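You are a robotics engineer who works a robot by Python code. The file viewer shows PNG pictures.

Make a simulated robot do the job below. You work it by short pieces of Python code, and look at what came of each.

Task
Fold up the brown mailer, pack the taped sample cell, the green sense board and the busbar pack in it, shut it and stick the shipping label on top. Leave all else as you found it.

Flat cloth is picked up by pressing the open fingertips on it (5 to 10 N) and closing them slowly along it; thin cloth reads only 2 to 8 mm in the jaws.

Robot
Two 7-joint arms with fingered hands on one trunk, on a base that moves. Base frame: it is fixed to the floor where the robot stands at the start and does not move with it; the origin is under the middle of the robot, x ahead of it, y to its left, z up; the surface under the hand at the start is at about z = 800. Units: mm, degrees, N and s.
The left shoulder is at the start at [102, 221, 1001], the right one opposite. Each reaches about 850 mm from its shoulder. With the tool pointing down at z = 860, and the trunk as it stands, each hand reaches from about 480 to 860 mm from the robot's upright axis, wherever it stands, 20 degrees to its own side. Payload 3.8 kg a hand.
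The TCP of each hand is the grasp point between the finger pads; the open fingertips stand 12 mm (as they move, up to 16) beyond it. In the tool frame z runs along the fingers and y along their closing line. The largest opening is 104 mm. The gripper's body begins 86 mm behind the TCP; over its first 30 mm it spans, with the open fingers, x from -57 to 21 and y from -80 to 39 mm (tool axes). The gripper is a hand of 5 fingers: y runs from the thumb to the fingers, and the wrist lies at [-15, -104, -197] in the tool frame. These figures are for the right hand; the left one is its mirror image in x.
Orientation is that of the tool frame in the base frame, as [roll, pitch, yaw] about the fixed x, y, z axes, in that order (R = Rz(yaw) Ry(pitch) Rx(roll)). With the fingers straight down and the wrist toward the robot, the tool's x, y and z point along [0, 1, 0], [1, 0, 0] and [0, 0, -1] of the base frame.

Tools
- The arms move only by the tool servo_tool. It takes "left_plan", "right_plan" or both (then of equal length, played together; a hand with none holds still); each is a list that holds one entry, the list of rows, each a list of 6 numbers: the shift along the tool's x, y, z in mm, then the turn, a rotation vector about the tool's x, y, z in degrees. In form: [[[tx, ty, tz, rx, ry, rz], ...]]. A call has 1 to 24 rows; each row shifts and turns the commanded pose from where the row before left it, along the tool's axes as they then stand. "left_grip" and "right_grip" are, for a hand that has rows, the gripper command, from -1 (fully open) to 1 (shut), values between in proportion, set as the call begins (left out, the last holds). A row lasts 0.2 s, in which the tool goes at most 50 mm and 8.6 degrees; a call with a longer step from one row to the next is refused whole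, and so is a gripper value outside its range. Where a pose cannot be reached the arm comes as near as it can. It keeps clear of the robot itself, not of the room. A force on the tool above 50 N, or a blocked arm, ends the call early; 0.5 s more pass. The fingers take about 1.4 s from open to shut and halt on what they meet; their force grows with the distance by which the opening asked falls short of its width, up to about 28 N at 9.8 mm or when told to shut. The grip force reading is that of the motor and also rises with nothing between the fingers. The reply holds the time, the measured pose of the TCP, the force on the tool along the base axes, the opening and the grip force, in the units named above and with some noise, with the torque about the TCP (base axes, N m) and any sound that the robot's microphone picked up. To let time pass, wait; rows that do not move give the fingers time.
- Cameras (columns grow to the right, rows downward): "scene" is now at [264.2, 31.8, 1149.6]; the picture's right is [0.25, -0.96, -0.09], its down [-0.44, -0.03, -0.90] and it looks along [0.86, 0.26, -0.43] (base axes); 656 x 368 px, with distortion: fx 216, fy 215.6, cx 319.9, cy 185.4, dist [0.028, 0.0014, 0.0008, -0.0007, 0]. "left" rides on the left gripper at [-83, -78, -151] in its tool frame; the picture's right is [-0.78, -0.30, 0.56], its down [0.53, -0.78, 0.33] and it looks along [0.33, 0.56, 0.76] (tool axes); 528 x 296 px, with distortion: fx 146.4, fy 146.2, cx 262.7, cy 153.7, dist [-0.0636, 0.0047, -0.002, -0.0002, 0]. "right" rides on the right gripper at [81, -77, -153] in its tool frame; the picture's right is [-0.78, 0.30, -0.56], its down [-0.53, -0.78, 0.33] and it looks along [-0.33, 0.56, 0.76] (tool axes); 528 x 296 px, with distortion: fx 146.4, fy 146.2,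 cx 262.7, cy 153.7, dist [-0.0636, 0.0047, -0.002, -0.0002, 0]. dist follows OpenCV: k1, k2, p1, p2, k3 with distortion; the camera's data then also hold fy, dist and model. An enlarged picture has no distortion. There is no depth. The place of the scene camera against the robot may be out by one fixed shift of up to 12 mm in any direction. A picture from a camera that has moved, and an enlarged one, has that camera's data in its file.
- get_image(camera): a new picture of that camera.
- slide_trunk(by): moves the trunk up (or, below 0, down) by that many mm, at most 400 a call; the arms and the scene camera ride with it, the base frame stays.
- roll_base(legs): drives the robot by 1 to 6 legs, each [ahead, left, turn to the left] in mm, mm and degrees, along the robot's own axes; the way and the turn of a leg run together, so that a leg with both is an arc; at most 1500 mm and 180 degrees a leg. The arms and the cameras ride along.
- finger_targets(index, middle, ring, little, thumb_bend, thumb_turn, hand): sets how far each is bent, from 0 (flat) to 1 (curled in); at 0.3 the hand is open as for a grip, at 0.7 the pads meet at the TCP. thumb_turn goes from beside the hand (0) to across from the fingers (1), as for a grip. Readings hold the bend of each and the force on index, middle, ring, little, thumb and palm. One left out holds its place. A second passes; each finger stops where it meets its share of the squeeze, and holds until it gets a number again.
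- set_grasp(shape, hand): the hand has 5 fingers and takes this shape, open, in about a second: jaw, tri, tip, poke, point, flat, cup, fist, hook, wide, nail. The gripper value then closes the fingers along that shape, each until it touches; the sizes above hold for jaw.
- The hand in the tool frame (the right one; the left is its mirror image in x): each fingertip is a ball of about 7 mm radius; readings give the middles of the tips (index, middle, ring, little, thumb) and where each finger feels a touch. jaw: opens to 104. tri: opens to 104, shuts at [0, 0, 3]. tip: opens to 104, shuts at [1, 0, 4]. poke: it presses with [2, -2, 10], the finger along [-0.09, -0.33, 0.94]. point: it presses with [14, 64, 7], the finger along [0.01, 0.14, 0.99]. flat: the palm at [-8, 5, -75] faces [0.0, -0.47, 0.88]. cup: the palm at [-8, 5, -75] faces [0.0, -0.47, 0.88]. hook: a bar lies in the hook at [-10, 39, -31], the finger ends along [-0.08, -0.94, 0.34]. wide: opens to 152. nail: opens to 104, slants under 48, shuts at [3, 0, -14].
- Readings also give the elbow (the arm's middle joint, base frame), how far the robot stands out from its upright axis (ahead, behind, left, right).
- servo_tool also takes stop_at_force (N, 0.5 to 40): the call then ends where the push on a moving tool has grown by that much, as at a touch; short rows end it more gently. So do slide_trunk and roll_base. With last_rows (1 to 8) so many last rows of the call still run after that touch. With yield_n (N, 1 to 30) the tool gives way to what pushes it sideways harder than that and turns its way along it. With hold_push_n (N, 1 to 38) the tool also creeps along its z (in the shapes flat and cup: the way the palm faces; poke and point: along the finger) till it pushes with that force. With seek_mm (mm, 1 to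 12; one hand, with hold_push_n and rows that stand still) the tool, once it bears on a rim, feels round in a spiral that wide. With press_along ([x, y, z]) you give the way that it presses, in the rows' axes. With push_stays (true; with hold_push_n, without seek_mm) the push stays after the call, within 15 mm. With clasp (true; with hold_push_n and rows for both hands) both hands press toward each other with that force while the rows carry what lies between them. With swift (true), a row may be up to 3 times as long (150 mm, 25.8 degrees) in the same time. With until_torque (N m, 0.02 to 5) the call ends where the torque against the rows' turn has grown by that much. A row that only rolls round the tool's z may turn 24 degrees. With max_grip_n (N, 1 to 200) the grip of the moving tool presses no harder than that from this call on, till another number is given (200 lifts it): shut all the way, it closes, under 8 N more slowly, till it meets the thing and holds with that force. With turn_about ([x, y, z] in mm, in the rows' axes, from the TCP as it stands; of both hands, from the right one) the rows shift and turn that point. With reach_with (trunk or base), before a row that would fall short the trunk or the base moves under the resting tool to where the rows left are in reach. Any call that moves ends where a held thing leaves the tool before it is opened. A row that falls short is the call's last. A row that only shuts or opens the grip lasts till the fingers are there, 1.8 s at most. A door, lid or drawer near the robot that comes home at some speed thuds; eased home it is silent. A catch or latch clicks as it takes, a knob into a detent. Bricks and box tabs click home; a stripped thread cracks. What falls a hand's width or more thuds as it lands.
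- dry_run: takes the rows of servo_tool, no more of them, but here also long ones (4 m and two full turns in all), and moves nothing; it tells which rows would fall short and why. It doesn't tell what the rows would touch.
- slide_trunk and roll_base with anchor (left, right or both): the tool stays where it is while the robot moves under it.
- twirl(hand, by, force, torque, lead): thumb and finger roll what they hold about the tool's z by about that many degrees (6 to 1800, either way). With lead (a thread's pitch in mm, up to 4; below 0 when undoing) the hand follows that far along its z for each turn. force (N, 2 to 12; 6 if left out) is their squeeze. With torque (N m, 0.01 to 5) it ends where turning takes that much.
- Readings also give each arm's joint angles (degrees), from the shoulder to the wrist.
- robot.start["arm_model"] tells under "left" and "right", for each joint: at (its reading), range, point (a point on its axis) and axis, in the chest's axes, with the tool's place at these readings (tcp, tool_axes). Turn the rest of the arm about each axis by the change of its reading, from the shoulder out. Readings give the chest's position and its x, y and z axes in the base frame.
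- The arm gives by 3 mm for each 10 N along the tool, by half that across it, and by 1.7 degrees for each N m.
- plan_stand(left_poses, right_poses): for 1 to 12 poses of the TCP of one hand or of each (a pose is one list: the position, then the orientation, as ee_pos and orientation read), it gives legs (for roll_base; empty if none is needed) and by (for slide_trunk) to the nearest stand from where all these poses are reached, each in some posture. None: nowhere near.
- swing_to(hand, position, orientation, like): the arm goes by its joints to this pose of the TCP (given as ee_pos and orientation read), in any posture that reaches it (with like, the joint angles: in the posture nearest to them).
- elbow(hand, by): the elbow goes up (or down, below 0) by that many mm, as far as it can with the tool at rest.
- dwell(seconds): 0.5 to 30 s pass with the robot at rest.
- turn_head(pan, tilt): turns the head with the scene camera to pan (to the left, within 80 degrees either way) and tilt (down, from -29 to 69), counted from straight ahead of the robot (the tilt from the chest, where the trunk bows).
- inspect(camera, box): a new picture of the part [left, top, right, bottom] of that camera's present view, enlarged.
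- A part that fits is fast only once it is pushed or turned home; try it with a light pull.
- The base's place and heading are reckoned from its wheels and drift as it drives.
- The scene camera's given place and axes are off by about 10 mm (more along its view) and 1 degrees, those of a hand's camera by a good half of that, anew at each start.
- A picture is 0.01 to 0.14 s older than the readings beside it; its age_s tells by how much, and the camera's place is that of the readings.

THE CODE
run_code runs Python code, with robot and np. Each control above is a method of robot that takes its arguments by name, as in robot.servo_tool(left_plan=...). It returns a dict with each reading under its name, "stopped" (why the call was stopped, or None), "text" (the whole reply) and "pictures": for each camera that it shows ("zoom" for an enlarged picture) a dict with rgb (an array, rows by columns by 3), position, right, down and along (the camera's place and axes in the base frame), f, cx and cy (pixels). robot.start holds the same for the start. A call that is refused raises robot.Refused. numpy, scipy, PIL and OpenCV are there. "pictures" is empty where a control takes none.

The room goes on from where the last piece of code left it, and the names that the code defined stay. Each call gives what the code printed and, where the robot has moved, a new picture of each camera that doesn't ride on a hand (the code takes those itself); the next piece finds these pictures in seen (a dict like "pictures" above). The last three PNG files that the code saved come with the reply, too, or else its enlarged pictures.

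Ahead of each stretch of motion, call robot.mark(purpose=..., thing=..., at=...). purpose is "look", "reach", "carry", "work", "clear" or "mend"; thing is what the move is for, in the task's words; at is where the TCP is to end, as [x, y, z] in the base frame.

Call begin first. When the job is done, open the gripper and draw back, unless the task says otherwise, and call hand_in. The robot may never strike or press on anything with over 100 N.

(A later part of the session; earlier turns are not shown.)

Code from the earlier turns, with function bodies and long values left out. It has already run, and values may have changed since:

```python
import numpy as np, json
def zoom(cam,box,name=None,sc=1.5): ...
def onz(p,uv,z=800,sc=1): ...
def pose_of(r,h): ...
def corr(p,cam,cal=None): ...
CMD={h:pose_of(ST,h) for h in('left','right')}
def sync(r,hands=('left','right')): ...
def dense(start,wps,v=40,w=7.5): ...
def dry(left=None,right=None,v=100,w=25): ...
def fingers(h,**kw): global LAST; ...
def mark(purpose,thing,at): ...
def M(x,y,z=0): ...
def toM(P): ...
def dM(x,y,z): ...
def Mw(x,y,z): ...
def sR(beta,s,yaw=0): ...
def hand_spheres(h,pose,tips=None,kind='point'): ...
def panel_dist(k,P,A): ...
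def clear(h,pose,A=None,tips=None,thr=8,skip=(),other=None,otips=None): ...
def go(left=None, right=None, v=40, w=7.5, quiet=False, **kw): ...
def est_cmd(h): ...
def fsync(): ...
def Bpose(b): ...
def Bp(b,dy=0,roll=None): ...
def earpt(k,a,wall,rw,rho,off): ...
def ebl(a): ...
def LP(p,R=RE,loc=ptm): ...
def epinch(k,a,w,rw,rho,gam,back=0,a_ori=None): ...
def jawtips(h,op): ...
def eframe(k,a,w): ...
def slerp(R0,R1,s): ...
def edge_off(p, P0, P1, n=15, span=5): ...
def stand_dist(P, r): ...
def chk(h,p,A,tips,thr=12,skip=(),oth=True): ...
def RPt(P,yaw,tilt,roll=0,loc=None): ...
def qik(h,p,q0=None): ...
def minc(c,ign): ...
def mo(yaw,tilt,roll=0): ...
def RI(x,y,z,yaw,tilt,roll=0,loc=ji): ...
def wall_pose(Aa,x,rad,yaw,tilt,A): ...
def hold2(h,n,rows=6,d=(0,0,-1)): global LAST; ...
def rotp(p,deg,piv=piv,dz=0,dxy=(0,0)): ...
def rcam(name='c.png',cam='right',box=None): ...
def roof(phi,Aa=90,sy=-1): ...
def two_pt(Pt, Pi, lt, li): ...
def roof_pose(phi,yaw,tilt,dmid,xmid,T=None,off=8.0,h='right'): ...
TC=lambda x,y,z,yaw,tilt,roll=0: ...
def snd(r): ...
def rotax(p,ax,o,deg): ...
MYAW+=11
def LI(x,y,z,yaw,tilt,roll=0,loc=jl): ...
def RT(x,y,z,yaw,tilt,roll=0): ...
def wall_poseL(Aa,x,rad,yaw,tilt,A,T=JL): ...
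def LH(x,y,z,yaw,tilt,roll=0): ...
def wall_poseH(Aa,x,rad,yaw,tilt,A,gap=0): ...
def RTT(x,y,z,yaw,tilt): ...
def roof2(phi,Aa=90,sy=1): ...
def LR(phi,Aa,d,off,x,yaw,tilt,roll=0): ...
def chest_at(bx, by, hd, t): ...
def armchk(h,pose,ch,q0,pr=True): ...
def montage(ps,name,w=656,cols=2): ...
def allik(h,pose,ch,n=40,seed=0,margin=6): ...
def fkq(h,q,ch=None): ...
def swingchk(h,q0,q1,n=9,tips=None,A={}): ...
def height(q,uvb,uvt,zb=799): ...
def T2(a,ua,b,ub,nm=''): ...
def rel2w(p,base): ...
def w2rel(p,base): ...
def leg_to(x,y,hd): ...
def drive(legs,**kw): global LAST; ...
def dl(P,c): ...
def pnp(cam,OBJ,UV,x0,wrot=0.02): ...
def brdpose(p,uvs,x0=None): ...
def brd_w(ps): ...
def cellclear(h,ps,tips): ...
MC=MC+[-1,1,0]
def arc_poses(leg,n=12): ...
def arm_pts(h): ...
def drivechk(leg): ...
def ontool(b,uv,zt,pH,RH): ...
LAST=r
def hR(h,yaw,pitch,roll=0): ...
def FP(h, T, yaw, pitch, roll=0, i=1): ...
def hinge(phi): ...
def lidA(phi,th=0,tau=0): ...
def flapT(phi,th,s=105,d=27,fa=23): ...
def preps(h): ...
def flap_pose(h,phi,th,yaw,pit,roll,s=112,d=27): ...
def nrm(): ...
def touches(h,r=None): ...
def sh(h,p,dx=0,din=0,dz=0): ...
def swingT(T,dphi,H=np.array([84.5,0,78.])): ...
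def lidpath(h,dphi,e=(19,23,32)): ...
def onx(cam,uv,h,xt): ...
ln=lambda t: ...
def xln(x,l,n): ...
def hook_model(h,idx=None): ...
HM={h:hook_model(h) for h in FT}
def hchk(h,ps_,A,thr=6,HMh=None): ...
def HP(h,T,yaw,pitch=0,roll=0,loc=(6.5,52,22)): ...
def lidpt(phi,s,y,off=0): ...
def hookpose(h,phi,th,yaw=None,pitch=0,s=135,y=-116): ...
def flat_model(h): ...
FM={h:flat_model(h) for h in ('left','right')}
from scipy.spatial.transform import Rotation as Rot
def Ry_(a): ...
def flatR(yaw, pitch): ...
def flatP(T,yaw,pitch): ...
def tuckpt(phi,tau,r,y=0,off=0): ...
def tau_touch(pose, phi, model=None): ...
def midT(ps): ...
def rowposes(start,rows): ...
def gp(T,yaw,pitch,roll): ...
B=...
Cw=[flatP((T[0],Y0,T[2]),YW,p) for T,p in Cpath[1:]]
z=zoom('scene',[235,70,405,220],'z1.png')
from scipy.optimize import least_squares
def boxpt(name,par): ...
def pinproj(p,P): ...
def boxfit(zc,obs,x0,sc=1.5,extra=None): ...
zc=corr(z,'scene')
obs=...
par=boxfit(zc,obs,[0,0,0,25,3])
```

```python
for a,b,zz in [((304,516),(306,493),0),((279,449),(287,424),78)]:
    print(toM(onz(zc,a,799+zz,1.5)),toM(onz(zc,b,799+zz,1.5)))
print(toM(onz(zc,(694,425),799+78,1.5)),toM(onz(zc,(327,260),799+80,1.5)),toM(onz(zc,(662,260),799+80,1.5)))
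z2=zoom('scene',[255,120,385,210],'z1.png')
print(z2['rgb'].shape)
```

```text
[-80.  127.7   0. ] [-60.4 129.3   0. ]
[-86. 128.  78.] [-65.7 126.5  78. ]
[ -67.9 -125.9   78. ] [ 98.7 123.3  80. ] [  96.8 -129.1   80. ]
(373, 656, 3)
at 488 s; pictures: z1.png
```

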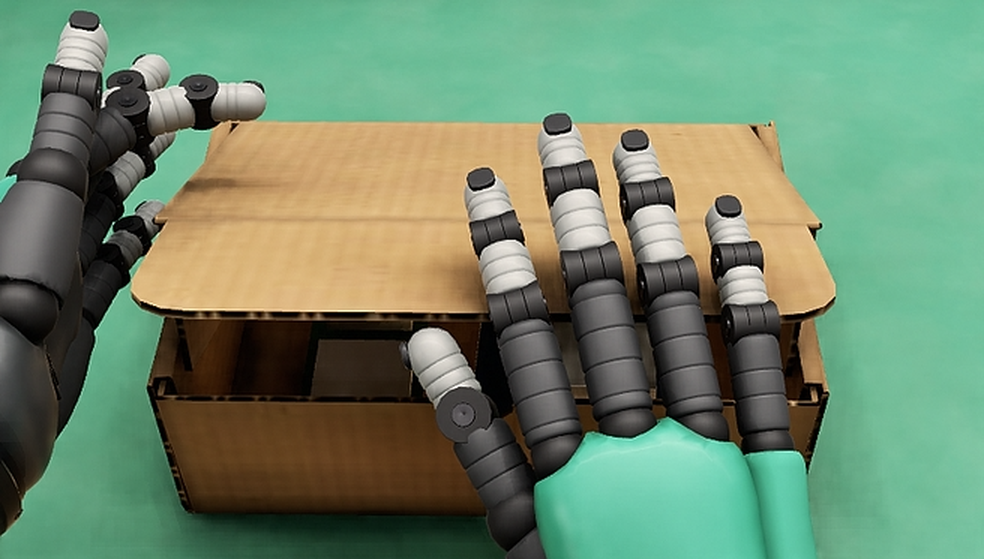

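```python
MC_old=MC.copy()
MC=MC+dM(20,-0.5,0); MYAW=MYAW-0.3
RZM=Rot.from_euler('z',MYAW,degrees=True).as_matrix()
print(MC,M(0,0,0),midT(pose_of(LAST,'right')))
LT=np.array([-6.,45.1,2.9])
def lp(T,yaw=12,pitch=0,roll=0):
    R=hR('left',yaw,pitch,roll); return (M(*T)-R@LT,R)
def lT(ps): return toM(ps[0]+ps[1]@LT)
def tuck_clear(pose,model,phi,tau,sel=None):
    P,Rr,N=model; W=np.array([toM(pose[0]+pose[1]@p) for p in P])
    c=lidpt(phi,158.6,0); e=np.radians(phi-tau); d=np.array([-np.cos(e),0,np.sin(e)])
    q=W-c; t=np.clip(q@d,0,72.5); yy=np.clip(W[:,1],-109.5,109.5)
    near=c+t[:,None]*d+yy[:,None]*np.array([0,1.,0])
    dist=np.linalg.norm(W-near,axis=1)-Rr-1.5
    k=dist.argmin(); return dist[k],N[k],t[k]
def lprop(phi,tau,r,slack,y=92,yaw=12):
    off=-16.
    for _ in range(6):
        ps=lp(tuckpt(phi,tau,r,y,off),yaw)
        off+=tuck_clear(ps,HM['left'],phi,tau)[0]-slack
    return lp(tuckpt(phi,tau,r,y,off),yaw)
def rpush(phi,tau,r,pitch,slack=0,y=-15,yaw=12):
    off=16.
    for _ in range(6):
        ps=flatP(tuckpt(phi,tau,r,y,off),yaw,pitch)
        off-=tuck_clear(ps,FM['right'],phi,tau)[0]-slack
    return flatP(tuckpt(phi,tau,r,y,off),yaw,pitch)
print('left now',lT(pose_of(LAST,'left')))
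L1=[lp((-35,124,160),6),lp((-70,130,143),10),lp((-84,128,133),12),lprop(23.5,5.4,16,5,y=92)]
A=lidA(23.5,90,5.4)
for ps in dense(CMD['left'],L1,20,7.5): print(lT(ps),hchk('left',ps,A,7))
R1=[flatP((-98,-20,197),12,-30),flatP((-108,-18,188),12,-20),flatP((-115,-16,179),12,-10),rpush(23.5,5.4,58,-4,slack=2)]
for ps in dense(CMD['right'],R1,20,5): print(midT(ps),tuck_clear(ps,FM['right'],23.5,5.4))
seq=[(23.5,5.4,16,0,-4),(30,22,17,0,-4),(37,42,19,0,-4),(38,57,21,1,-3),(38,72,23,2,-2)]
L2=[lprop(a,b,c,d) for a,b,c,d,e in seq]; R2=[rpush(a,b,59,e) for a,b,c,d,e in seq]
for s_,l_,r_ in zip(seq,L2,R2):
    A=lidA(s_[0],90,s_[1])
    print(s_,lT(l_),hchk('left',l_,A,8),'r_f',round(tuck_clear(l_,HM['left'],s_[0],s_[1])[2]),midT(r_),tuck_clear(r_,FM['right'],s_[0],s_[1])[1:])
print(dry(left=L1+L2,v=40,w=10)['text'][:300])
print(dry(right=R1+R2,v=40,w=10)['text'][:300])
```

```text
[722.  387.7   0. ] [722.  387.7 799. ] [-89.7 -21.7 196.9]
left now [-16.9  87.7 158.7]
[-22.5  98.6 158.2] {}
[-28.7 111.3 159.1] {}
[-35. 124. 160.] {}
[-46.6 126.  154.3] {}
[-58.3 128.  148.7] {}
[-70. 130. 143.] {}
[-84. 128. 133.] {}
[-82.7 110.  133.1] {'tuck:idx': np.float64(6.4)}
[-81.3  92.  133.2] {'tuck:idx': np.float64(5.5), 'AL:lit': np.float64(5.4), 'dL:mid': np.float64(6.9)}
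[-90.9 -20.  193.6] (np.float64(-0.59835787862397), np.str_('idx'), np.float64(72.5))
[-98. -20. 197.] (np.float64(7.055414504769004), np.str_('idx'), np.float64(72.5))
[-102.8  -19.   192.9] (np.float64(8.572376904158606), np.str_('idx'), np.float64(72.5))
[-108.  -18.  188.] (np.float64(7.912872219658528), np.str_('idx'), np.float64(72.5))
[-111.3  -17.   183.8] (np.float64(6.910759087815958), np.str_('idx'), np.float64(72.5))
[-115.  -16.  179.] (np.float64(4.282279410503433), np.str_('idx'), np.float64(72.5))
[-113.4  -15.5  177.1] (np.float64(3.2558038245564873), np.str_('idx'), np.float64(72.5))
[-111.9  -15.   174.9] (np.float64(1.9999998124219376), np.str_('idx'), np.float64(72.5))
(23.5, 5.4, 16, 0, -4) [-79.8  92.  138. ] {'lid:mid': np.float64(7.9), 'tuck:idx': np.float64(0.5), 'AL:lit': np.float64(5.4), 'SL:lit': np.float64(6.0), 'dL:mid': np.float64(6.9)} r_f 19 [-113.6  -15.   173. ] (np.str_('idx'), np.float64(72.5))
(30, 22, 17, 0, -4) [-71.9  92.  150.5] {'lid:mid': np.float64(7.5), 'tuck:idx': np.float64(0.5), 'AL:lit': np.float64(7.8), 'SL:lit': np.float64(7.8), 'dL:mid': np.float64(6.9)} r_f 20 [-110.6  -15.   176.6] (np.str_('idx'), np.float64(72.5))
(37, 42, 19, 0, -4) [-61.   92.  161.9] {'lid:mid': np.float64(7.2), 'tuck:idx': np.float64(0.5), 'dL:mid': np.float64(6.9)} r_f 22 [-102.6  -15.   177.3] (np.str_('mid'), np.float64(58.69411221992646))
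(38, 57, 21, 1, -3) [-57.3  92.  157.7] {'lid:mid': np.float64(8.0), 'tuck:idx': np.float64(1.5), 'dL:mid': np.float64(6.9)} r_f 24 [-100.   -15.   165.1] (np.str_('mid'), np.float64(58.692314842630935))
(38, 72, 23, 2, -2) [-52.7  92.  151.7] {'tuck:idx': np.float64(2.4), 'dL:mid': np.float64(6.9), 'dL:idx': np.float64(3.1)} r_f 25 [-95.2 -15.  150.3] (np.str_('mid'), np.float64(58.71348525675848))
every row is in reach
left fingertips at the last pose, as now bent (base frame): [[668.0, 480.0, 954.0], [721.0, 519.0, 935.0], [711.0, 520.0, 913.0], [688.0, 526.0, 890.0], [665.0, 531.0, 986.0]]
every row is in reach
left fingertips at the last pose, as now bent (base frame): [[668.0, 480.0, 954.0], [721.0, 519.0, 935.0], [711.0, 520.0, 913.0], [688.0, 526.0, 890.0], [665.0, 531.0, 986.0]]
every row is in reach
right fingertips at the last pose, as now bent (base frame): [[609.0, 393.0, 951.0], [626.0, 371.0, 953.0], [621.0, 348.0, 953.0], [601.0, 320.0, 954.0], [560.0, 410.0, 952.0]]
every row is in reach
right fingertips at the last pose, as now bent (base frame): [[609.0, 393.0, 951.0], [626.0, 371.0, 953.0], [621.0, 348.0, 953.0], [601.0, 320.0, 954.0], [560.0, 410.0, 952.0]]
at 488 s; pictures: scene
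```

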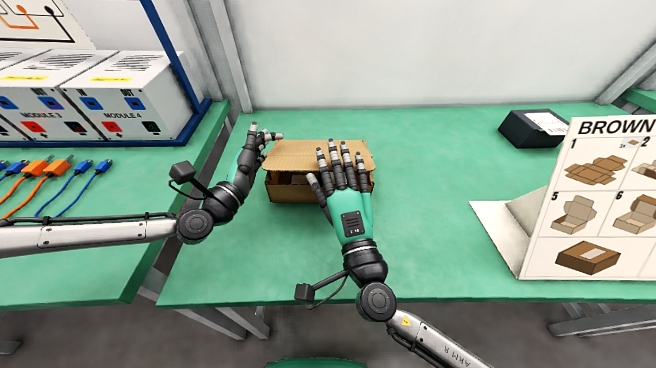

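```python
sync(LAST,('left',))
L1[-1]=lprop(23.5,5.4,16,5,y=93)
mark('mend','tuck flap of the mailer',L1[-1][0])
r=go(left=L1,right=R1,v=22,w=5,retry=True)
print(touches('left'),touches('right'))
print('mid',midT(pose_of(LAST,'right')),'lT',lT(pose_of(LAST,'left')),LAST['left_finger forces'],LAST['right_finger forces'])
z=zoom('scene',[255,120,385,210],'z1.png'); pl=rcam('c.png','left'); pr=rcam('d.png','right')
```

```text
t 489.8 stopped: None
left pos [597.0, 469.7, 924.7] ori [165.5, 89.8, 91.9] F [-1.4, 0.4, -0.5] T [-0.01, 0.0, -0.01] w 44.7 g 0.1 ff [0.0, 0.0, 0.0, 0.1, 0.1, 0.0]
right pos [528.2, 363.7, 904.3] ori [148.0, 1.0, 102.3] F [0.5, -0.6, 1.9] T [0.09, -0.15, 0.01] w 39.3 g 1.1 ff [1.5, 0.0, 0.1, 0.0, 0.1, 0.0]
  > stops so far: 1
  lag left [ 0.9 -0.7 -1.6] 0.2 q [77.0, 65.1, -113.7, 120.9, 106.4, 41.2, 48.7] elb [310.1, 873.9, 1088.7] tip [-84.8  90.4 131.7] [-9.1, 43.2, 1.5] touch None
  lag right [-2.5 -1.3  2.4] 0.2 q [9.3, 33.4, -48.9, 143.7, -28.0, -69.8, 49.2] elb [204.9, 35.6, 898.5] tip [-144.8   -5.9  133.9] [11.8, 97.8, -26.1] touch [[11.6, 93.0, -22.7], None, None, None, None]
[] [[-131.2, 3.4, 173.6], None, None, None, None]
mid [-114.5  -16.1  177.4] lT [-80.4  92.3 131.7] [0.0, 0.0, 0.0, 0.1, 0.1, 0.0] [1.5, 0.0, 0.1, 0.0, 0.1, 0.0]
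at 490 s; pictures: scene, z1.png, c.png, d.png
```

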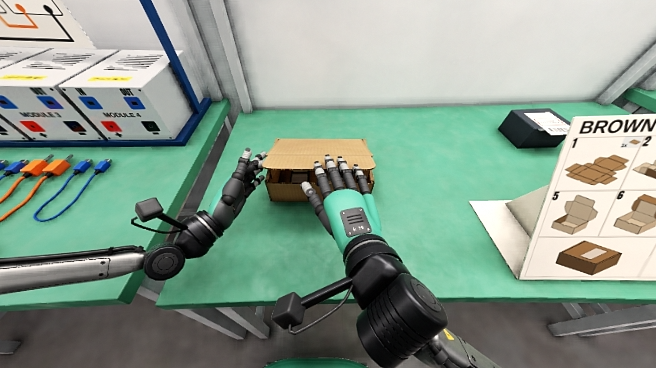

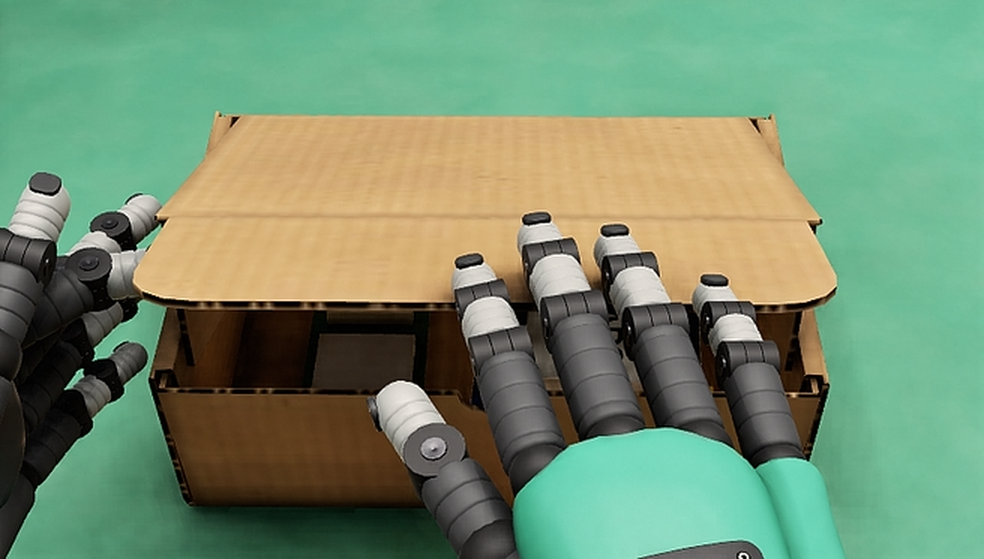

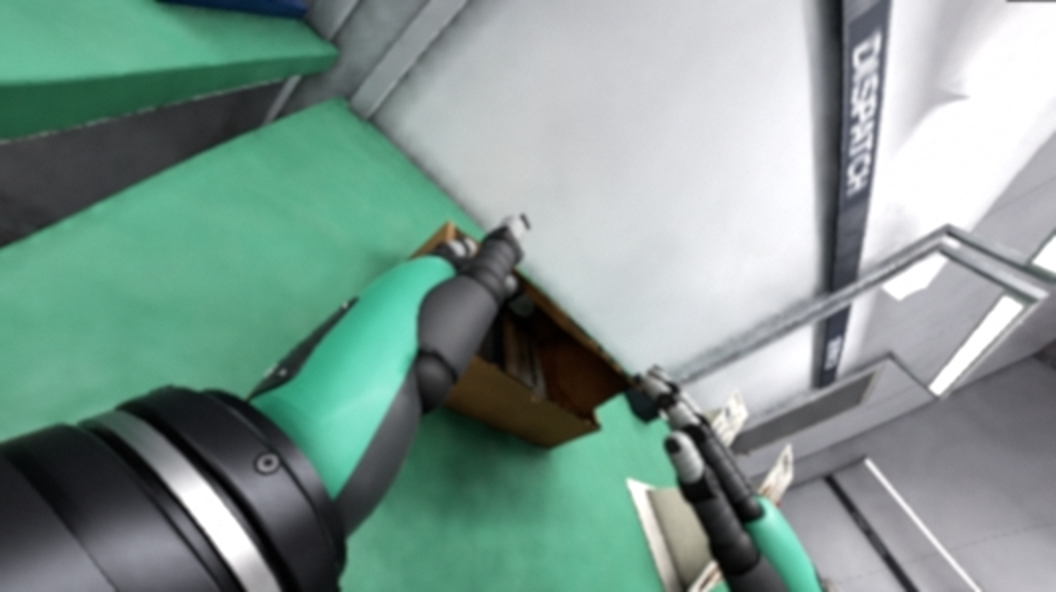

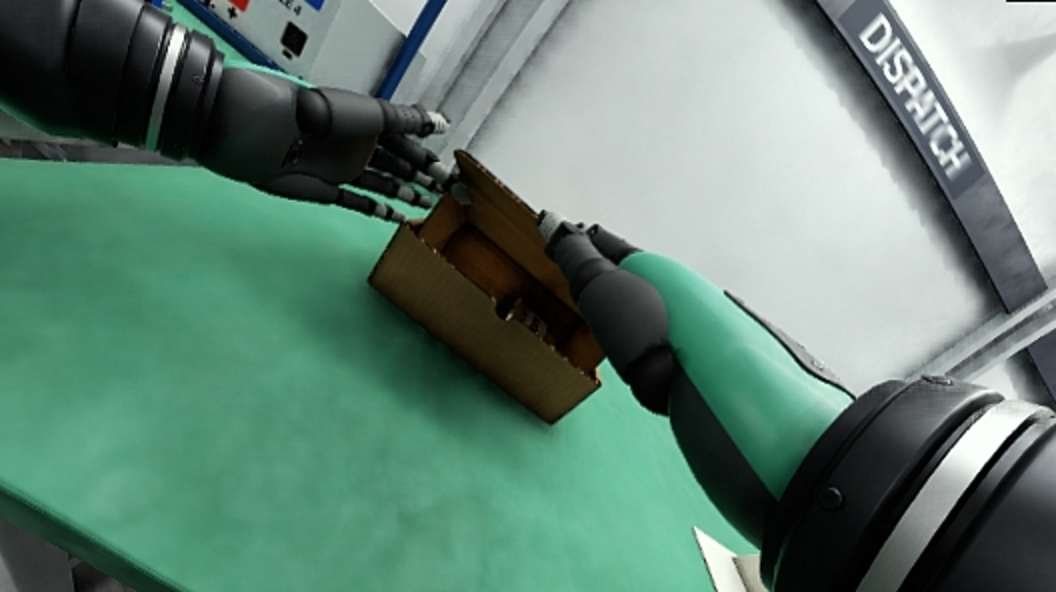

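```python
zc=corr(z,'scene'); z2c=corr(z2,'scene')
for a,b,zz in [((187,512),(187,505),0),((150,394),(152,385),78),((826,398),(828,389),78),((219,122),(217,112),80),((775,122),(774,115),80)]:
    print(toM(onz(z2c,a,799+zz,1.5)),toM(onz(zc,b,799+zz,1.5)))
print(LAST['chest position'],LAST['trunk travel left (down, up)'],LAST['robot x, y, heading'])
```

```text
[-81.5 127.8   0. ] [-78.6 128.    0. ]
[-85.  127.5  78. ] [-81.3 127.1  78. ]
[ -87.1 -125.3   78. ] [ -83.4 -126.2   78. ]
[ 79.9 124.1  80. ] [ 85.5 125.5  80. ]
[  79.3 -128.7   80. ] [  82.7 -128.2   80. ]
[137.0, 400.2, 1157.9] [-231.0, 226.0] [124.6, 396.1, 0.3]
at 490 s; pictures: none, as the robot has not moved
```

```python
MC=MC+dM(3,0,0)
seq=[(30,22,17,0,-4),(37,42,19,0,-4),(38,57,21,1,-4),(38,72,24,2,-4)]
L2=[lprop(a,b,c,d,y=93) for a,b,c,d,e in seq]; R2=[rpush(a,b,57,e,slack=-2.5) for a,b,c,d,e in seq]
mark('work','tuck flap of the mailer',R2[-1][0])
r=go(left=L2,right=R2,v=6,w=3,retry=True)
print(touches('left'),touches('right'))
print('mid',midT(pose_of(LAST,'right')),'lT',lT(pose_of(LAST,'left')),LAST['left_finger forces'],LAST['right_finger forces'])
z=zoom('scene',[255,120,385,210],'z1.png'); pl=rcam('c.png','left'); pr=rcam('d.png','right')
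```

```text
t 492.5 stopped: None
left pos [627.8, 471.8, 940.9] ori [-86.7, 89.5, -160.3] F [-0.9, -2.3, -5.4] T [-0.11, 0.2, -0.01] w 47.9 g 2.8 ff [5.9, 0.0, 0.0, 0.0, 0.0, 0.0]
right pos [550.8, 363.1, 885.1] ori [147.1, 1.3, 102.6] F [-1.4, 2.7, 7.1] T [-0.07, -0.51, 0.17] w 38.6 g 3.1 ff [4.6, 1.0, 0.7, 0.4, 0.0, 0.0]
  > stops so far: 1
  lag left [ 1.   1.2 -3.3] 0.5 q [80.2, 63.2, -112.2, 117.5, 109.1, 37.7, 51.0] elb [318.6, 867.6, 1096.4] tip [-57.   92.4 147.6] [-6.0, 40.3, 1.2] touch [[-12.0, 46.3, -14.1], None, None, None, None]
  lag right [-2.6 -2.   8.7] 1.1 q [9.5, 33.4, -47.7, 138.1, -28.1, -63.9, 51.1] elb [205.0, 34.4, 897.9] tip [-125.8   -6.3  115.5] [12.3, 96.9, -26.3] touch [[12.9, 95.0, -21.6], [-9.7, 104.2, -15.3], [-31.6, 94.7, -19.9], [-55.0, 72.8, -32.4], None]
[[-56.0, 111.0, 153.5], None, None, None, None] [[-110.9, 4.9, 155.5], [-95.2, -14.8, 155.7], [-100.8, -38.4, 154.9], [-120.4, -66.7, 154.1], None]
mid [-96.2 -16.2 159.5] lT [-52.5  94.3 147.5] [5.9, 0.0, 0.0, 0.0, 0.0, 0.0] [4.6, 1.0, 0.7, 0.4, 0.0, 0.0]
at 493 s; pictures: scene, z1.png, c.png, d.png
```

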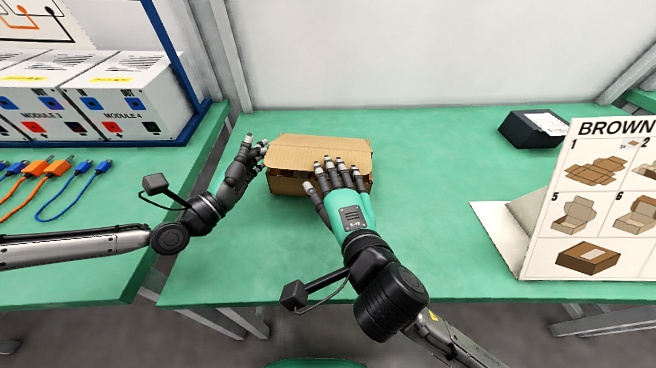

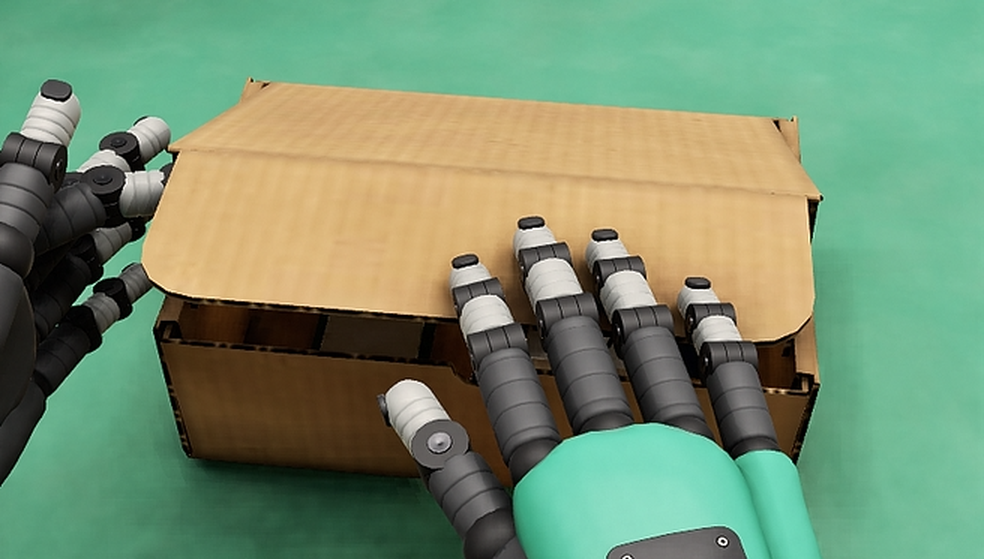

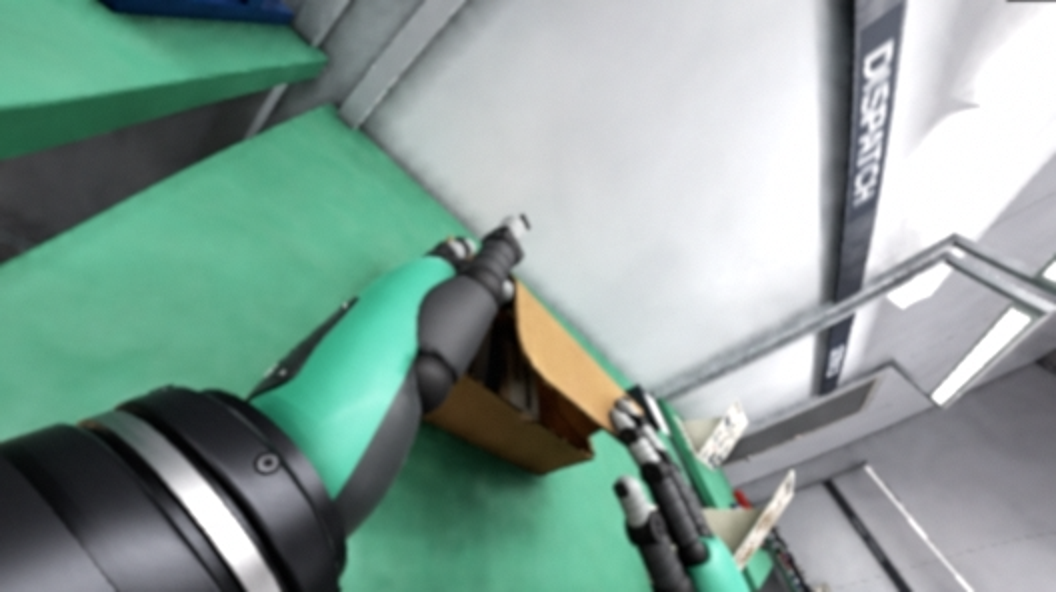

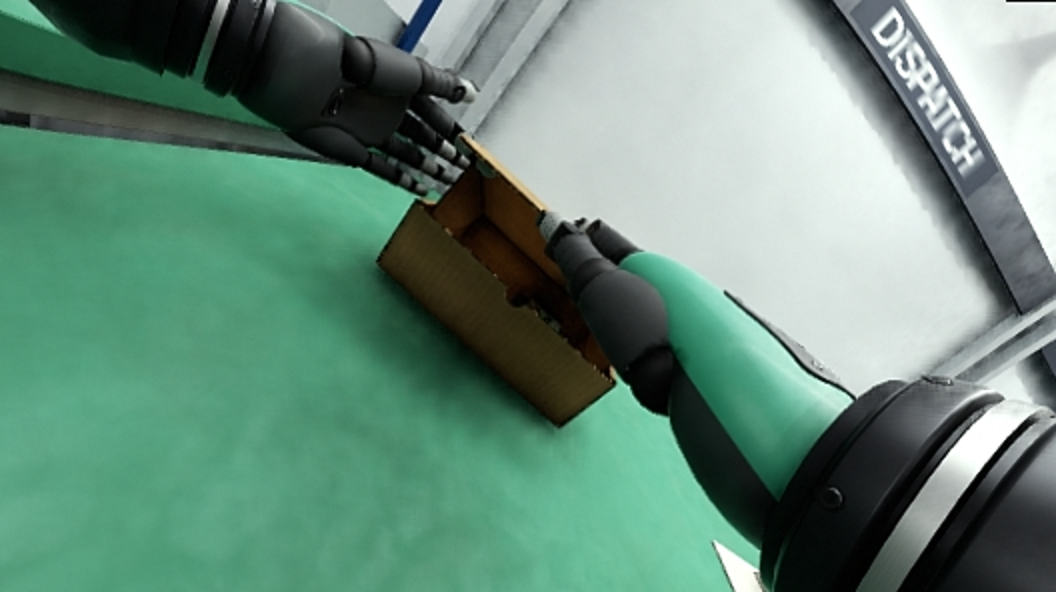

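```python
zc=corr(z,'scene')
def boxpt(name,par):
    dx,dy,dyaw,phi,tau=par[:5]; rol=par[5] if len(par)>5 else 0
    k,y=name
    if k=='wt': p=np.array([-87.,y,77.5])
    elif k=='wb': p=np.array([-83,y,0])
    elif k=='bt': p=np.array([82,y,79.5])
    elif k=='cr': p=lidpt(phi,158.6,y,1.5)
    elif k=='tip': p=tuckpt(phi,tau,72.5,y,0)
    p=Rot.from_euler('x',rol,degrees=True).apply(p-[0,-126,0])+[0,-126,0]
    c,s=np.cos(np.radians(dyaw)),np.sin(np.radians(dyaw))
    return M(dx+c*p[0]-s*p[1],dy+s*p[0]+c*p[1],p[2])
obs=[(('wt',126),(157,338)),(('wt',-126),(821,395)),(('wb',126),(187,457)),(('bt',126),(250,78)),(('bt',-126),(797,117)),(('cr',114),(168,150)),(('cr',-114),(824,198)),(('tip',92),(170,293)),(('tip',-92),(775,341))]
par=boxfit(zc,obs,[0,0,0,30,40])
par6=boxfit(zc,obs,[0,0,0,30,40,0])
zr=rcam('d.png','right',[175,50,325,225])
```

```text
par [11.9 -5.5 -6.  25.9 23. ] res [  3.   8.  -5.   1.   9.   7.   6.   8.   1.   2.   8.   4. -10.  -2.  12.  -0. -19.  -6.]
par [ 9.3 -2.2 -5.2 25.5 22.2  1.7] res [-3.  3. -3.  4. -1.  3. -2. -0. -3.  3.  8. -1. -4.  3. 15. -3. -9. -1.]
at 493 s; pictures: d.png
```

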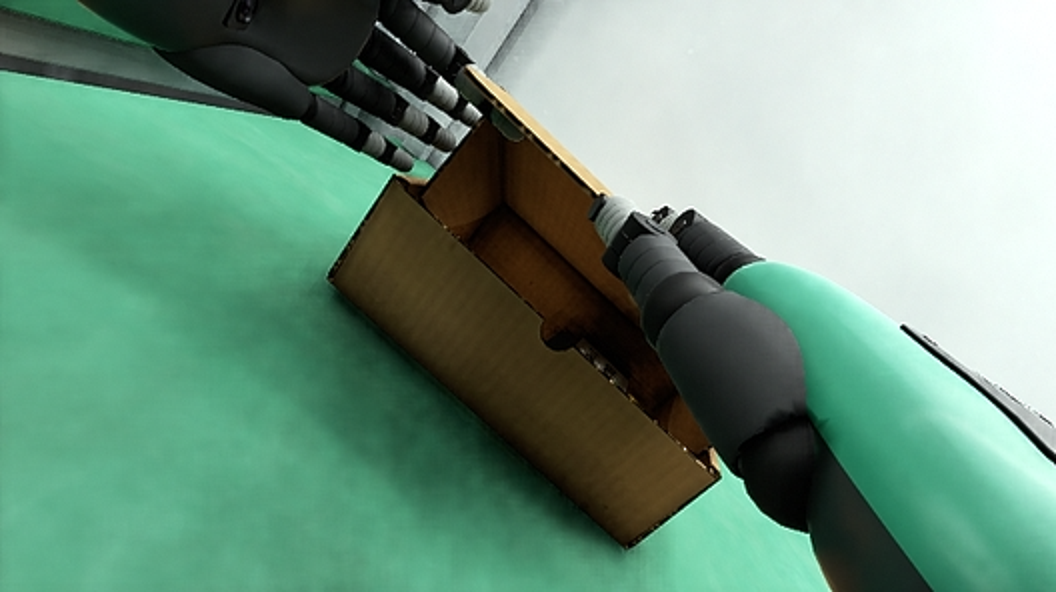

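```python
MC=MC+dM(10,-3,0); MYAW=MYAW-5.3
RZM=Rot.from_euler('z',MYAW,degrees=True).as_matrix()
print(MC,MYAW,touches('left'),touches('right'))
print('lT cmd',lT(CMD['left']),'meas',lT(pose_of(LAST,'left')),'mid cmd',midT(CMD['right']),'meas',midT(pose_of(LAST,'right')))
for ph,ta in [(26,23),(28,25),(30,13),(32,13),(34,13)]:
    print(ph,ta,tuckpt(ph,ta,72.5),'left cmd clr',tuck_clear(CMD['left'],HM['left'],ph,ta),'left meas',tuck_clear(pose_of(LAST,'left'),HM['left'],ph,ta),'right meas',tuck_clear(pose_of(LAST,'right'),FM['right'],ph,ta)[0])
def hh(pl,pr,ml=None,mr=None):
    Pl,Rl,Nl=ml or HM['left']; Pr,Rr_,Nr=mr or FM['right']
    a=pl[0]+Pl@pl[1].T; b=pr[0]+Pr@pr[1].T
    D=np.linalg.norm(a[:,None]-b[None],axis=2)-Rl[:,None]-Rr_[None]
    i,j=np.unravel_index(D.argmin(),D.shape); return round(D[i,j]),str(Nl[i]),str(Nr[j])
print(hh(CMD['left'],flatP((-104,72,195),14,-6)))
```

```text
[735.  384.8   0. ] -4.975770492640486 [[-76.3, 107.4, 153.5], None, None, None, None] [[-121.2, -3.3, 155.5], [-103.7, -21.4, 155.7], [-107.1, -45.5, 154.9], [-124.0, -75.4, 154.1], None]
lT cmd [-72.2  89.7 151.2] meas [-71.3  91.1 147.5] mid cmd [-100.6  -21.4  149.4] meas [-104.5  -23.   159.5]
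26 23 [-131.3    0.   151.6] left cmd clr (np.float64(-6.575738371536289), np.str_('idx'), np.float64(18.414469054155106)) left meas (np.float64(-8.762245415893547), np.str_('idx'), np.float64(17.31369387736956)) right meas -1.5504747223143216
28 25 [-128.8    0.   156.5] left cmd clr (np.float64(-7.36696229478758), np.str_('idx'), np.float64(20.66612378769947)) left meas (np.float64(-3.7049460822174174), np.str_('idx'), np.float64(19.565348610913922)) right meas -6.344782784580238
30 13 [-123.     0.   178.8] left cmd clr (np.float64(2.984195762987765), np.str_('idx'), np.float64(20.687202084726156)) left meas (np.float64(6.265077025353689), np.str_('idx'), np.float64(13.817285230968624)) right meas 4.057381598418993
32 13 [-119.4    0.   185.9] left cmd clr (np.float64(8.966315145143977), np.str_('idx'), np.float64(16.52246017588685)) left meas (np.float64(12.153229391941583), np.str_('idx'), np.float64(14.444553377039183)) right meas 11.170916999352986
34 13 [-115.5    0.   193. ] left cmd clr (np.float64(14.94723123452414), np.str_('idx'), np.float64(17.053808551618033)) left meas (np.float64(18.059686197795664), np.str_('idx'), np.float64(14.865945854201797)) right meas 18.303588132101346
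(19, 'thumb', 'thumb')
at 493 s; pictures: none, as the robot has not moved
```

```python
R3=[flatP((-104,-20,170),16,-4),flatP((-106,5,185),15,-5),rpush(29.5,13,56,-5,slack=0,y=70,yaw=14)]
print([midT(p) for p in R3])
seq=[(31,28,17,-3,-6,-8),(34,45,19,-6,-7,-10),(35,60,21,-6,-8,-10),(35,75,24,-6,-8,-9)]
L4=[lprop(a,b,c,d,y=92,yaw=14) for a,b,c,d,e,f in seq]; R4=[rpush(a,b,61,e,slack=f,y=70,yaw=14) for a,b,c,d,e,f in seq]
for s_,l_,r_ in zip(seq,L4,R4):
    A=lidA(s_[0],90,s_[1])
    print(s_,lT(l_),hchk('left',l_,A,8),midT(r_),hchk('right',r_,A,8,FM['right']),hh(l_,r_))
print(dry(right=R3+R4,v=40,w=10)['text'][:100])
```

```text
[array([-104.,  -20.,  170.]), array([-106.,    5.,  185.]), array([-103.9,   70. ,  186.3])]
(31, 28, 17, -3, -6, -8) [-69.6  92.  154. ] {'lid:mid': np.float64(5.1), 'tuck:idx': np.float64(-2.5), 'dL:mid': np.float64(5.1)} [-113.2   70.   164.3] {'tuck:mid': np.float64(-8.5), 'tuck:lit': np.float64(2.7), 'tuck:ring': np.float64(-8.1), 'tuck:idx': np.float64(-3.4)} (35, 'idx', 'mid')
(34, 45, 19, -6, -7, -10) [-65.6  92.  159. ] {'lid:mid': np.float64(5.1), 'tuck:idx': np.float64(-5.5), 'dL:mid': np.float64(5.1)} [-104.5   70.   138.7] {'tuck:mid': np.float64(5.4), 'tuck:ring': np.float64(5.1), 'tuck:idx': np.float64(8.0)} (34, 'idx', 'mid')
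(35, 60, 21, -6, -8, -10) [-63.2  92.  155.8] {'lid:mid': np.float64(5.8), 'tuck:idx': np.float64(-5.6), 'dL:mid': np.float64(5.1)} [-97.   70.  133.7] {'tuck:mid': np.float64(-3.6), 'tuck:lit': np.float64(1.7), 'tuck:ring': np.float64(-4.1), 'tuck:idx': np.float64(-1.2)} (31, 'idx', 'mid')
(35, 75, 24, -6, -8, -9) [-61.1  92.  149.6] {'lid:mid': np.float64(7.4), 'tuck:idx': np.float64(-5.6), 'AL:lit': np.float64(6.8), 'SL:lit': np.float64(6.8), 'dL:mid': np.float64(5.1)} [-91.   70.  127.7] {'tuck:mid': np.float64(-8.0), 'tuck:lit': np.float64(3.8), 'tuck:ring': np.float64(-7.9), 'tuck:idx': np.float64(-2.1)} (29, 'idx', 'mid')
every row is in reach
right fingertips at the last pose, as now bent (base frame): [[635.0, 482.0, 930.0], [650.0, 461.0, 932.0], [643.0, 438.0, 931.0], [622.0, 412.0, 929.0], [586.0, 503.0, 923.0]]
every row is in reach
right fingertips at the last pose, as now bent (base frame): [[635.0, 482.0, 9
at 493 s; pictures: scene
```

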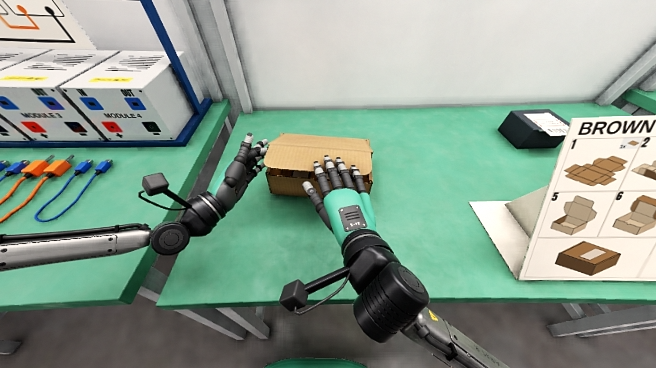

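```python
mark('mend','tuck flap of the mailer',R3[-1][0])
r=go(right=R3,v=16,w=3,retry=True)
print(touches('left'),touches('right'))
print('mid',midT(pose_of(LAST,'right')),'lT',lT(pose_of(LAST,'left')),LAST['left_finger forces'],LAST['right_finger forces'],LAST['left_contact_force'])
z=zoom('scene',[255,115,385,205],'z1.png'); zr=rcam('d.png','right',[175,70,345,245])
```

```text
t 494.8 stopped: None
right pos [557.4, 459.4, 915.1] ori [147.4, 1.4, 99.0] F [0.4, -0.7, 0.1] T [-0.01, -0.02, 0.02] w 38.5 g 0.2 ff [0.4, 0.0, 0.1, 0.0, 0.0, 0.1]
  > stops so far: 1
  lag right [-1.6 -1.3  3.1] 0.3 q [19.7, 10.5, -58.9, 126.9, -37.7, -78.3, 46.6] elb [250.3, 149.8, 870.3] tip [-135.2   77.8  145.2] [10.3, 96.0, -25.2] touch [[13.3, 89.3, -21.1], None, None, None, None]
  other left [0.2, 0.9, 0.5] [-75.1  87.  148.7]
[] [[-125.1, 88.8, 181.6], None, None, None, None]
mid [-105.2   68.9  189.1] lT [-70.9  89.3 148.7] [0.1, 0.0, 0.0, 0.1, 0.1, 0.0] [0.4, 0.0, 0.1, 0.0, 0.0, 0.1] [0.2, 0.9, 0.5]
at 495 s; pictures: scene, z1.png, d.png
```

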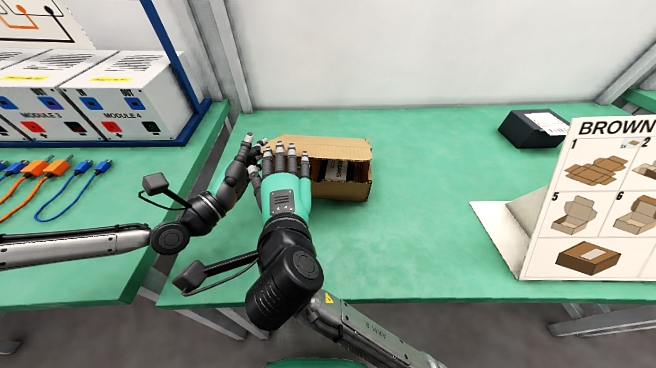

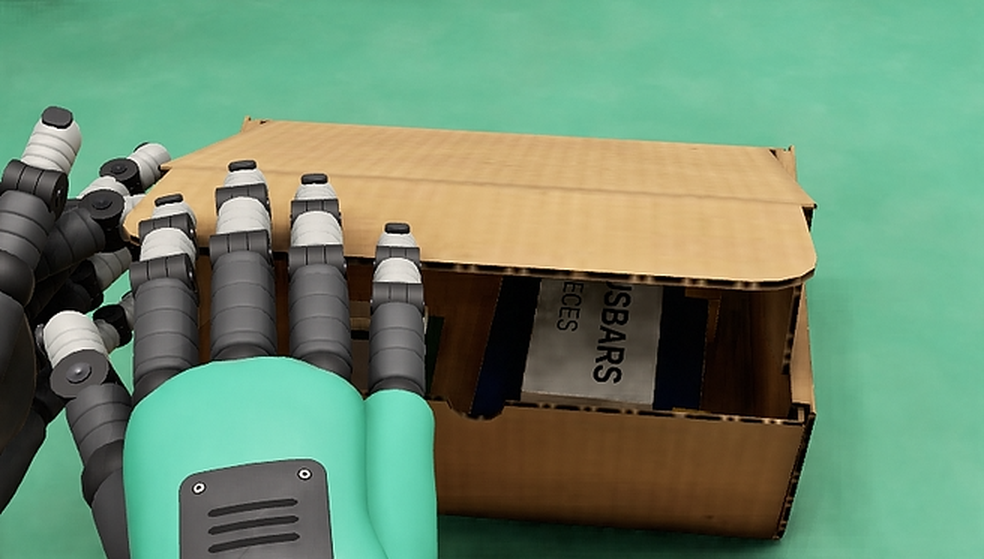

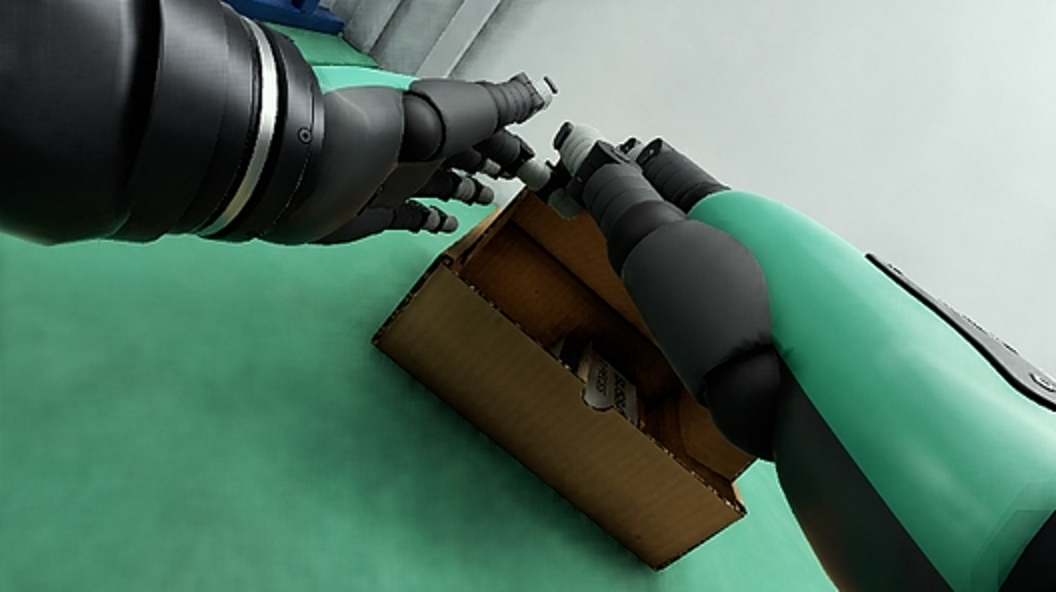

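```python
zc=corr(z,'scene')
obs=[(('wt',11),(447,400)),(('wt',-11),(505,403)),(('wt',-126),(814,420)),(('wb',-126),(781,538)),(('bt',126),(246,118)),(('bt',-126),(794,147)),(('cr',114),(160,166)),(('cr',-114),(816,205)),(('tip',-92),(770,284))]
par=boxfit(zc,obs,[0,0,0,30,13])
print(tuckpt(par[3],par[4],72.5)+[par[0],par[1],0])
for h in ('left','right'): print(h,est_cmd(h)[0]-CMD[h][0], pose_of(LAST,h)[0]-CMD[h][0])
```

```text
par [ 1.5 -0.   0.2 28.6  9.2] res [ 3. -0.  2.  1. -1.  3. -1.  2.  0.  0. -4. -0.  8.  2. -4. -2. -4. -1.]
[-122.5   -0.   178.2]
Traceback (most recent call last):
  File "code261", line 6, in <module>
    for h in ('left','right'): print(h,est_cmd(h)[0]-CMD[h][0], pose_of(LAST,h)[0]-CMD[h][0])
                                       ~~~~~~~~~~^^^
TypeError: 'NoneType' object is not subscriptable
at 495 s; pictures: none, as the robot has not moved
```

```python
MC=MC+dM(1.5,0,0); sync(LAST)
def off(ps,dx,dz): return (ps[0]+dM(dx,0,dz),ps[1])
def couple(phi,tau,rf,rp,F,pitch,Fl=None):
    e=np.radians(phi-tau); nx,nz=np.sin(e),np.cos(e); Fl=F if Fl is None else Fl
    l=off(lprop(phi,tau,rf,0,y=92,yaw=14),0.5*Fl*nx,0.8*Fl*nz)
    r_=off(rpush(phi,tau,rp,pitch,slack=0,y=68,yaw=14),-0.5*F*nx,-1.3*F*nz)
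    return l,r_
seq=[(28.6,9,13,66,0,-5),(30,25,14,64,8,-6),(33,43,16,62,9,-7),(34.5,60,19,61,10,-8),(34.5,76,23,60,10,-8)]
LR=[couple(*s_) for s_ in seq]
for s_,(l_,r_) in zip(seq,LR): print(s_,lT(l_),midT(r_),hh(l_,r_))
print(lT(CMD['left']),midT(CMD['right']))
mark('work','tuck flap of the mailer',LR[-1][1][0])
r=go(left=[a for a,b in LR],right=[b for a,b in LR],v=7,w=3,retry=True)
print(touches('left'),touches('right'))
print('mid',midT(pose_of(LAST,'right')),'lT',lT(pose_of(LAST,'left')),LAST['left_finger forces'],LAST['right_finger forces'])
z=zoom('scene',[255,115,385,205],'z1.png'); zr=rcam('d.png','right',[175,70,345,245]); pl=rcam('c.png','left')
```

```text
(28.6, 9, 13, 66, 0, -5) [-70.9  92.  150. ] [-114.    68.   186.9] (40, 'thumb', 'thumb')
(30, 25, 14, 64, 8, -6) [-68.1  92.  155.5] [-117.    68.   162.2] (40, 'idx', 'mid')
(33, 43, 16, 62, 9, -7) [-64.1  92.  158.7] [-111.2   68.   151. ] (39, 'idx', 'mid')
(34.5, 60, 19, 61, 10, -8) [-61.6  92.  157.2] [-103.8   68.   138.1] (38, 'idx', 'mid')
(34.5, 76, 23, 60, 10, -8) [-59.9  92.  150.2] [-94.6  68.  125.3] (34, 'idx', 'mid')
[-72.4  89.3 148.7] [-106.7   68.9  189.1]
t 498.2 stopped: None
left pos [639.9, 475.4, 943.5] ori [-34.2, 89.5, -115.4] F [2.6, -1.1, -2.9] T [-0.1, 0.14, -0.11] w 46.8 g 2.2 ff [4.6, 0.0, 0.0, 0.0, 0.0, 0.0]
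right pos [572.1, 456.8, 848.2] ori [142.8, 1.9, 99.1] F [-3.4, 0.4, 4.0] T [-0.02, -0.61, 0.0] w 38.8 g 2.9 ff [0.0, 4.6, 1.1, 0.0, 0.0, 0.0]
  > stops so far: 1
  lag left [ 0.1 -1.9  0.3] 0.5 q [82.4, 62.9, -112.0, 110.8, 89.5, 31.6, 72.4] elb [324.7, 868.8, 1100.9] tip [-64.1  88.2 150.3] [-5.0, 44.8, 1.9] touch [[-10.0, 46.4, -17.9], None, None, None, None]
  lag right [-1.5 -0.7  1.2] 1.5 q [16.9, 15.9, -60.9, 117.6, -46.5, -65.8, 60.1] elb [239.6, 120.8, 871.8] tip [-124.4   76.3   82.3] [11.3, 96.0, -24.6] touch [None, [-10.5, 109.7, -18.1], [-33.4, 99.5, -21.5], None, None]
[[-63.3, 110.5, 154.1], None, None, None, None] [None, [-94.0, 68.6, 130.2], [-98.3, 43.8, 127.5], None, None]
mid [-97.9  67.  128.3] lT [-59.6  90.  150.3] [4.6, 0.0, 0.0, 0.0, 0.0, 0.0] [0.0, 4.6, 1.1, 0.0, 0.0, 0.0]
at 498 s; pictures: scene, z1.png, d.png, c.png
```

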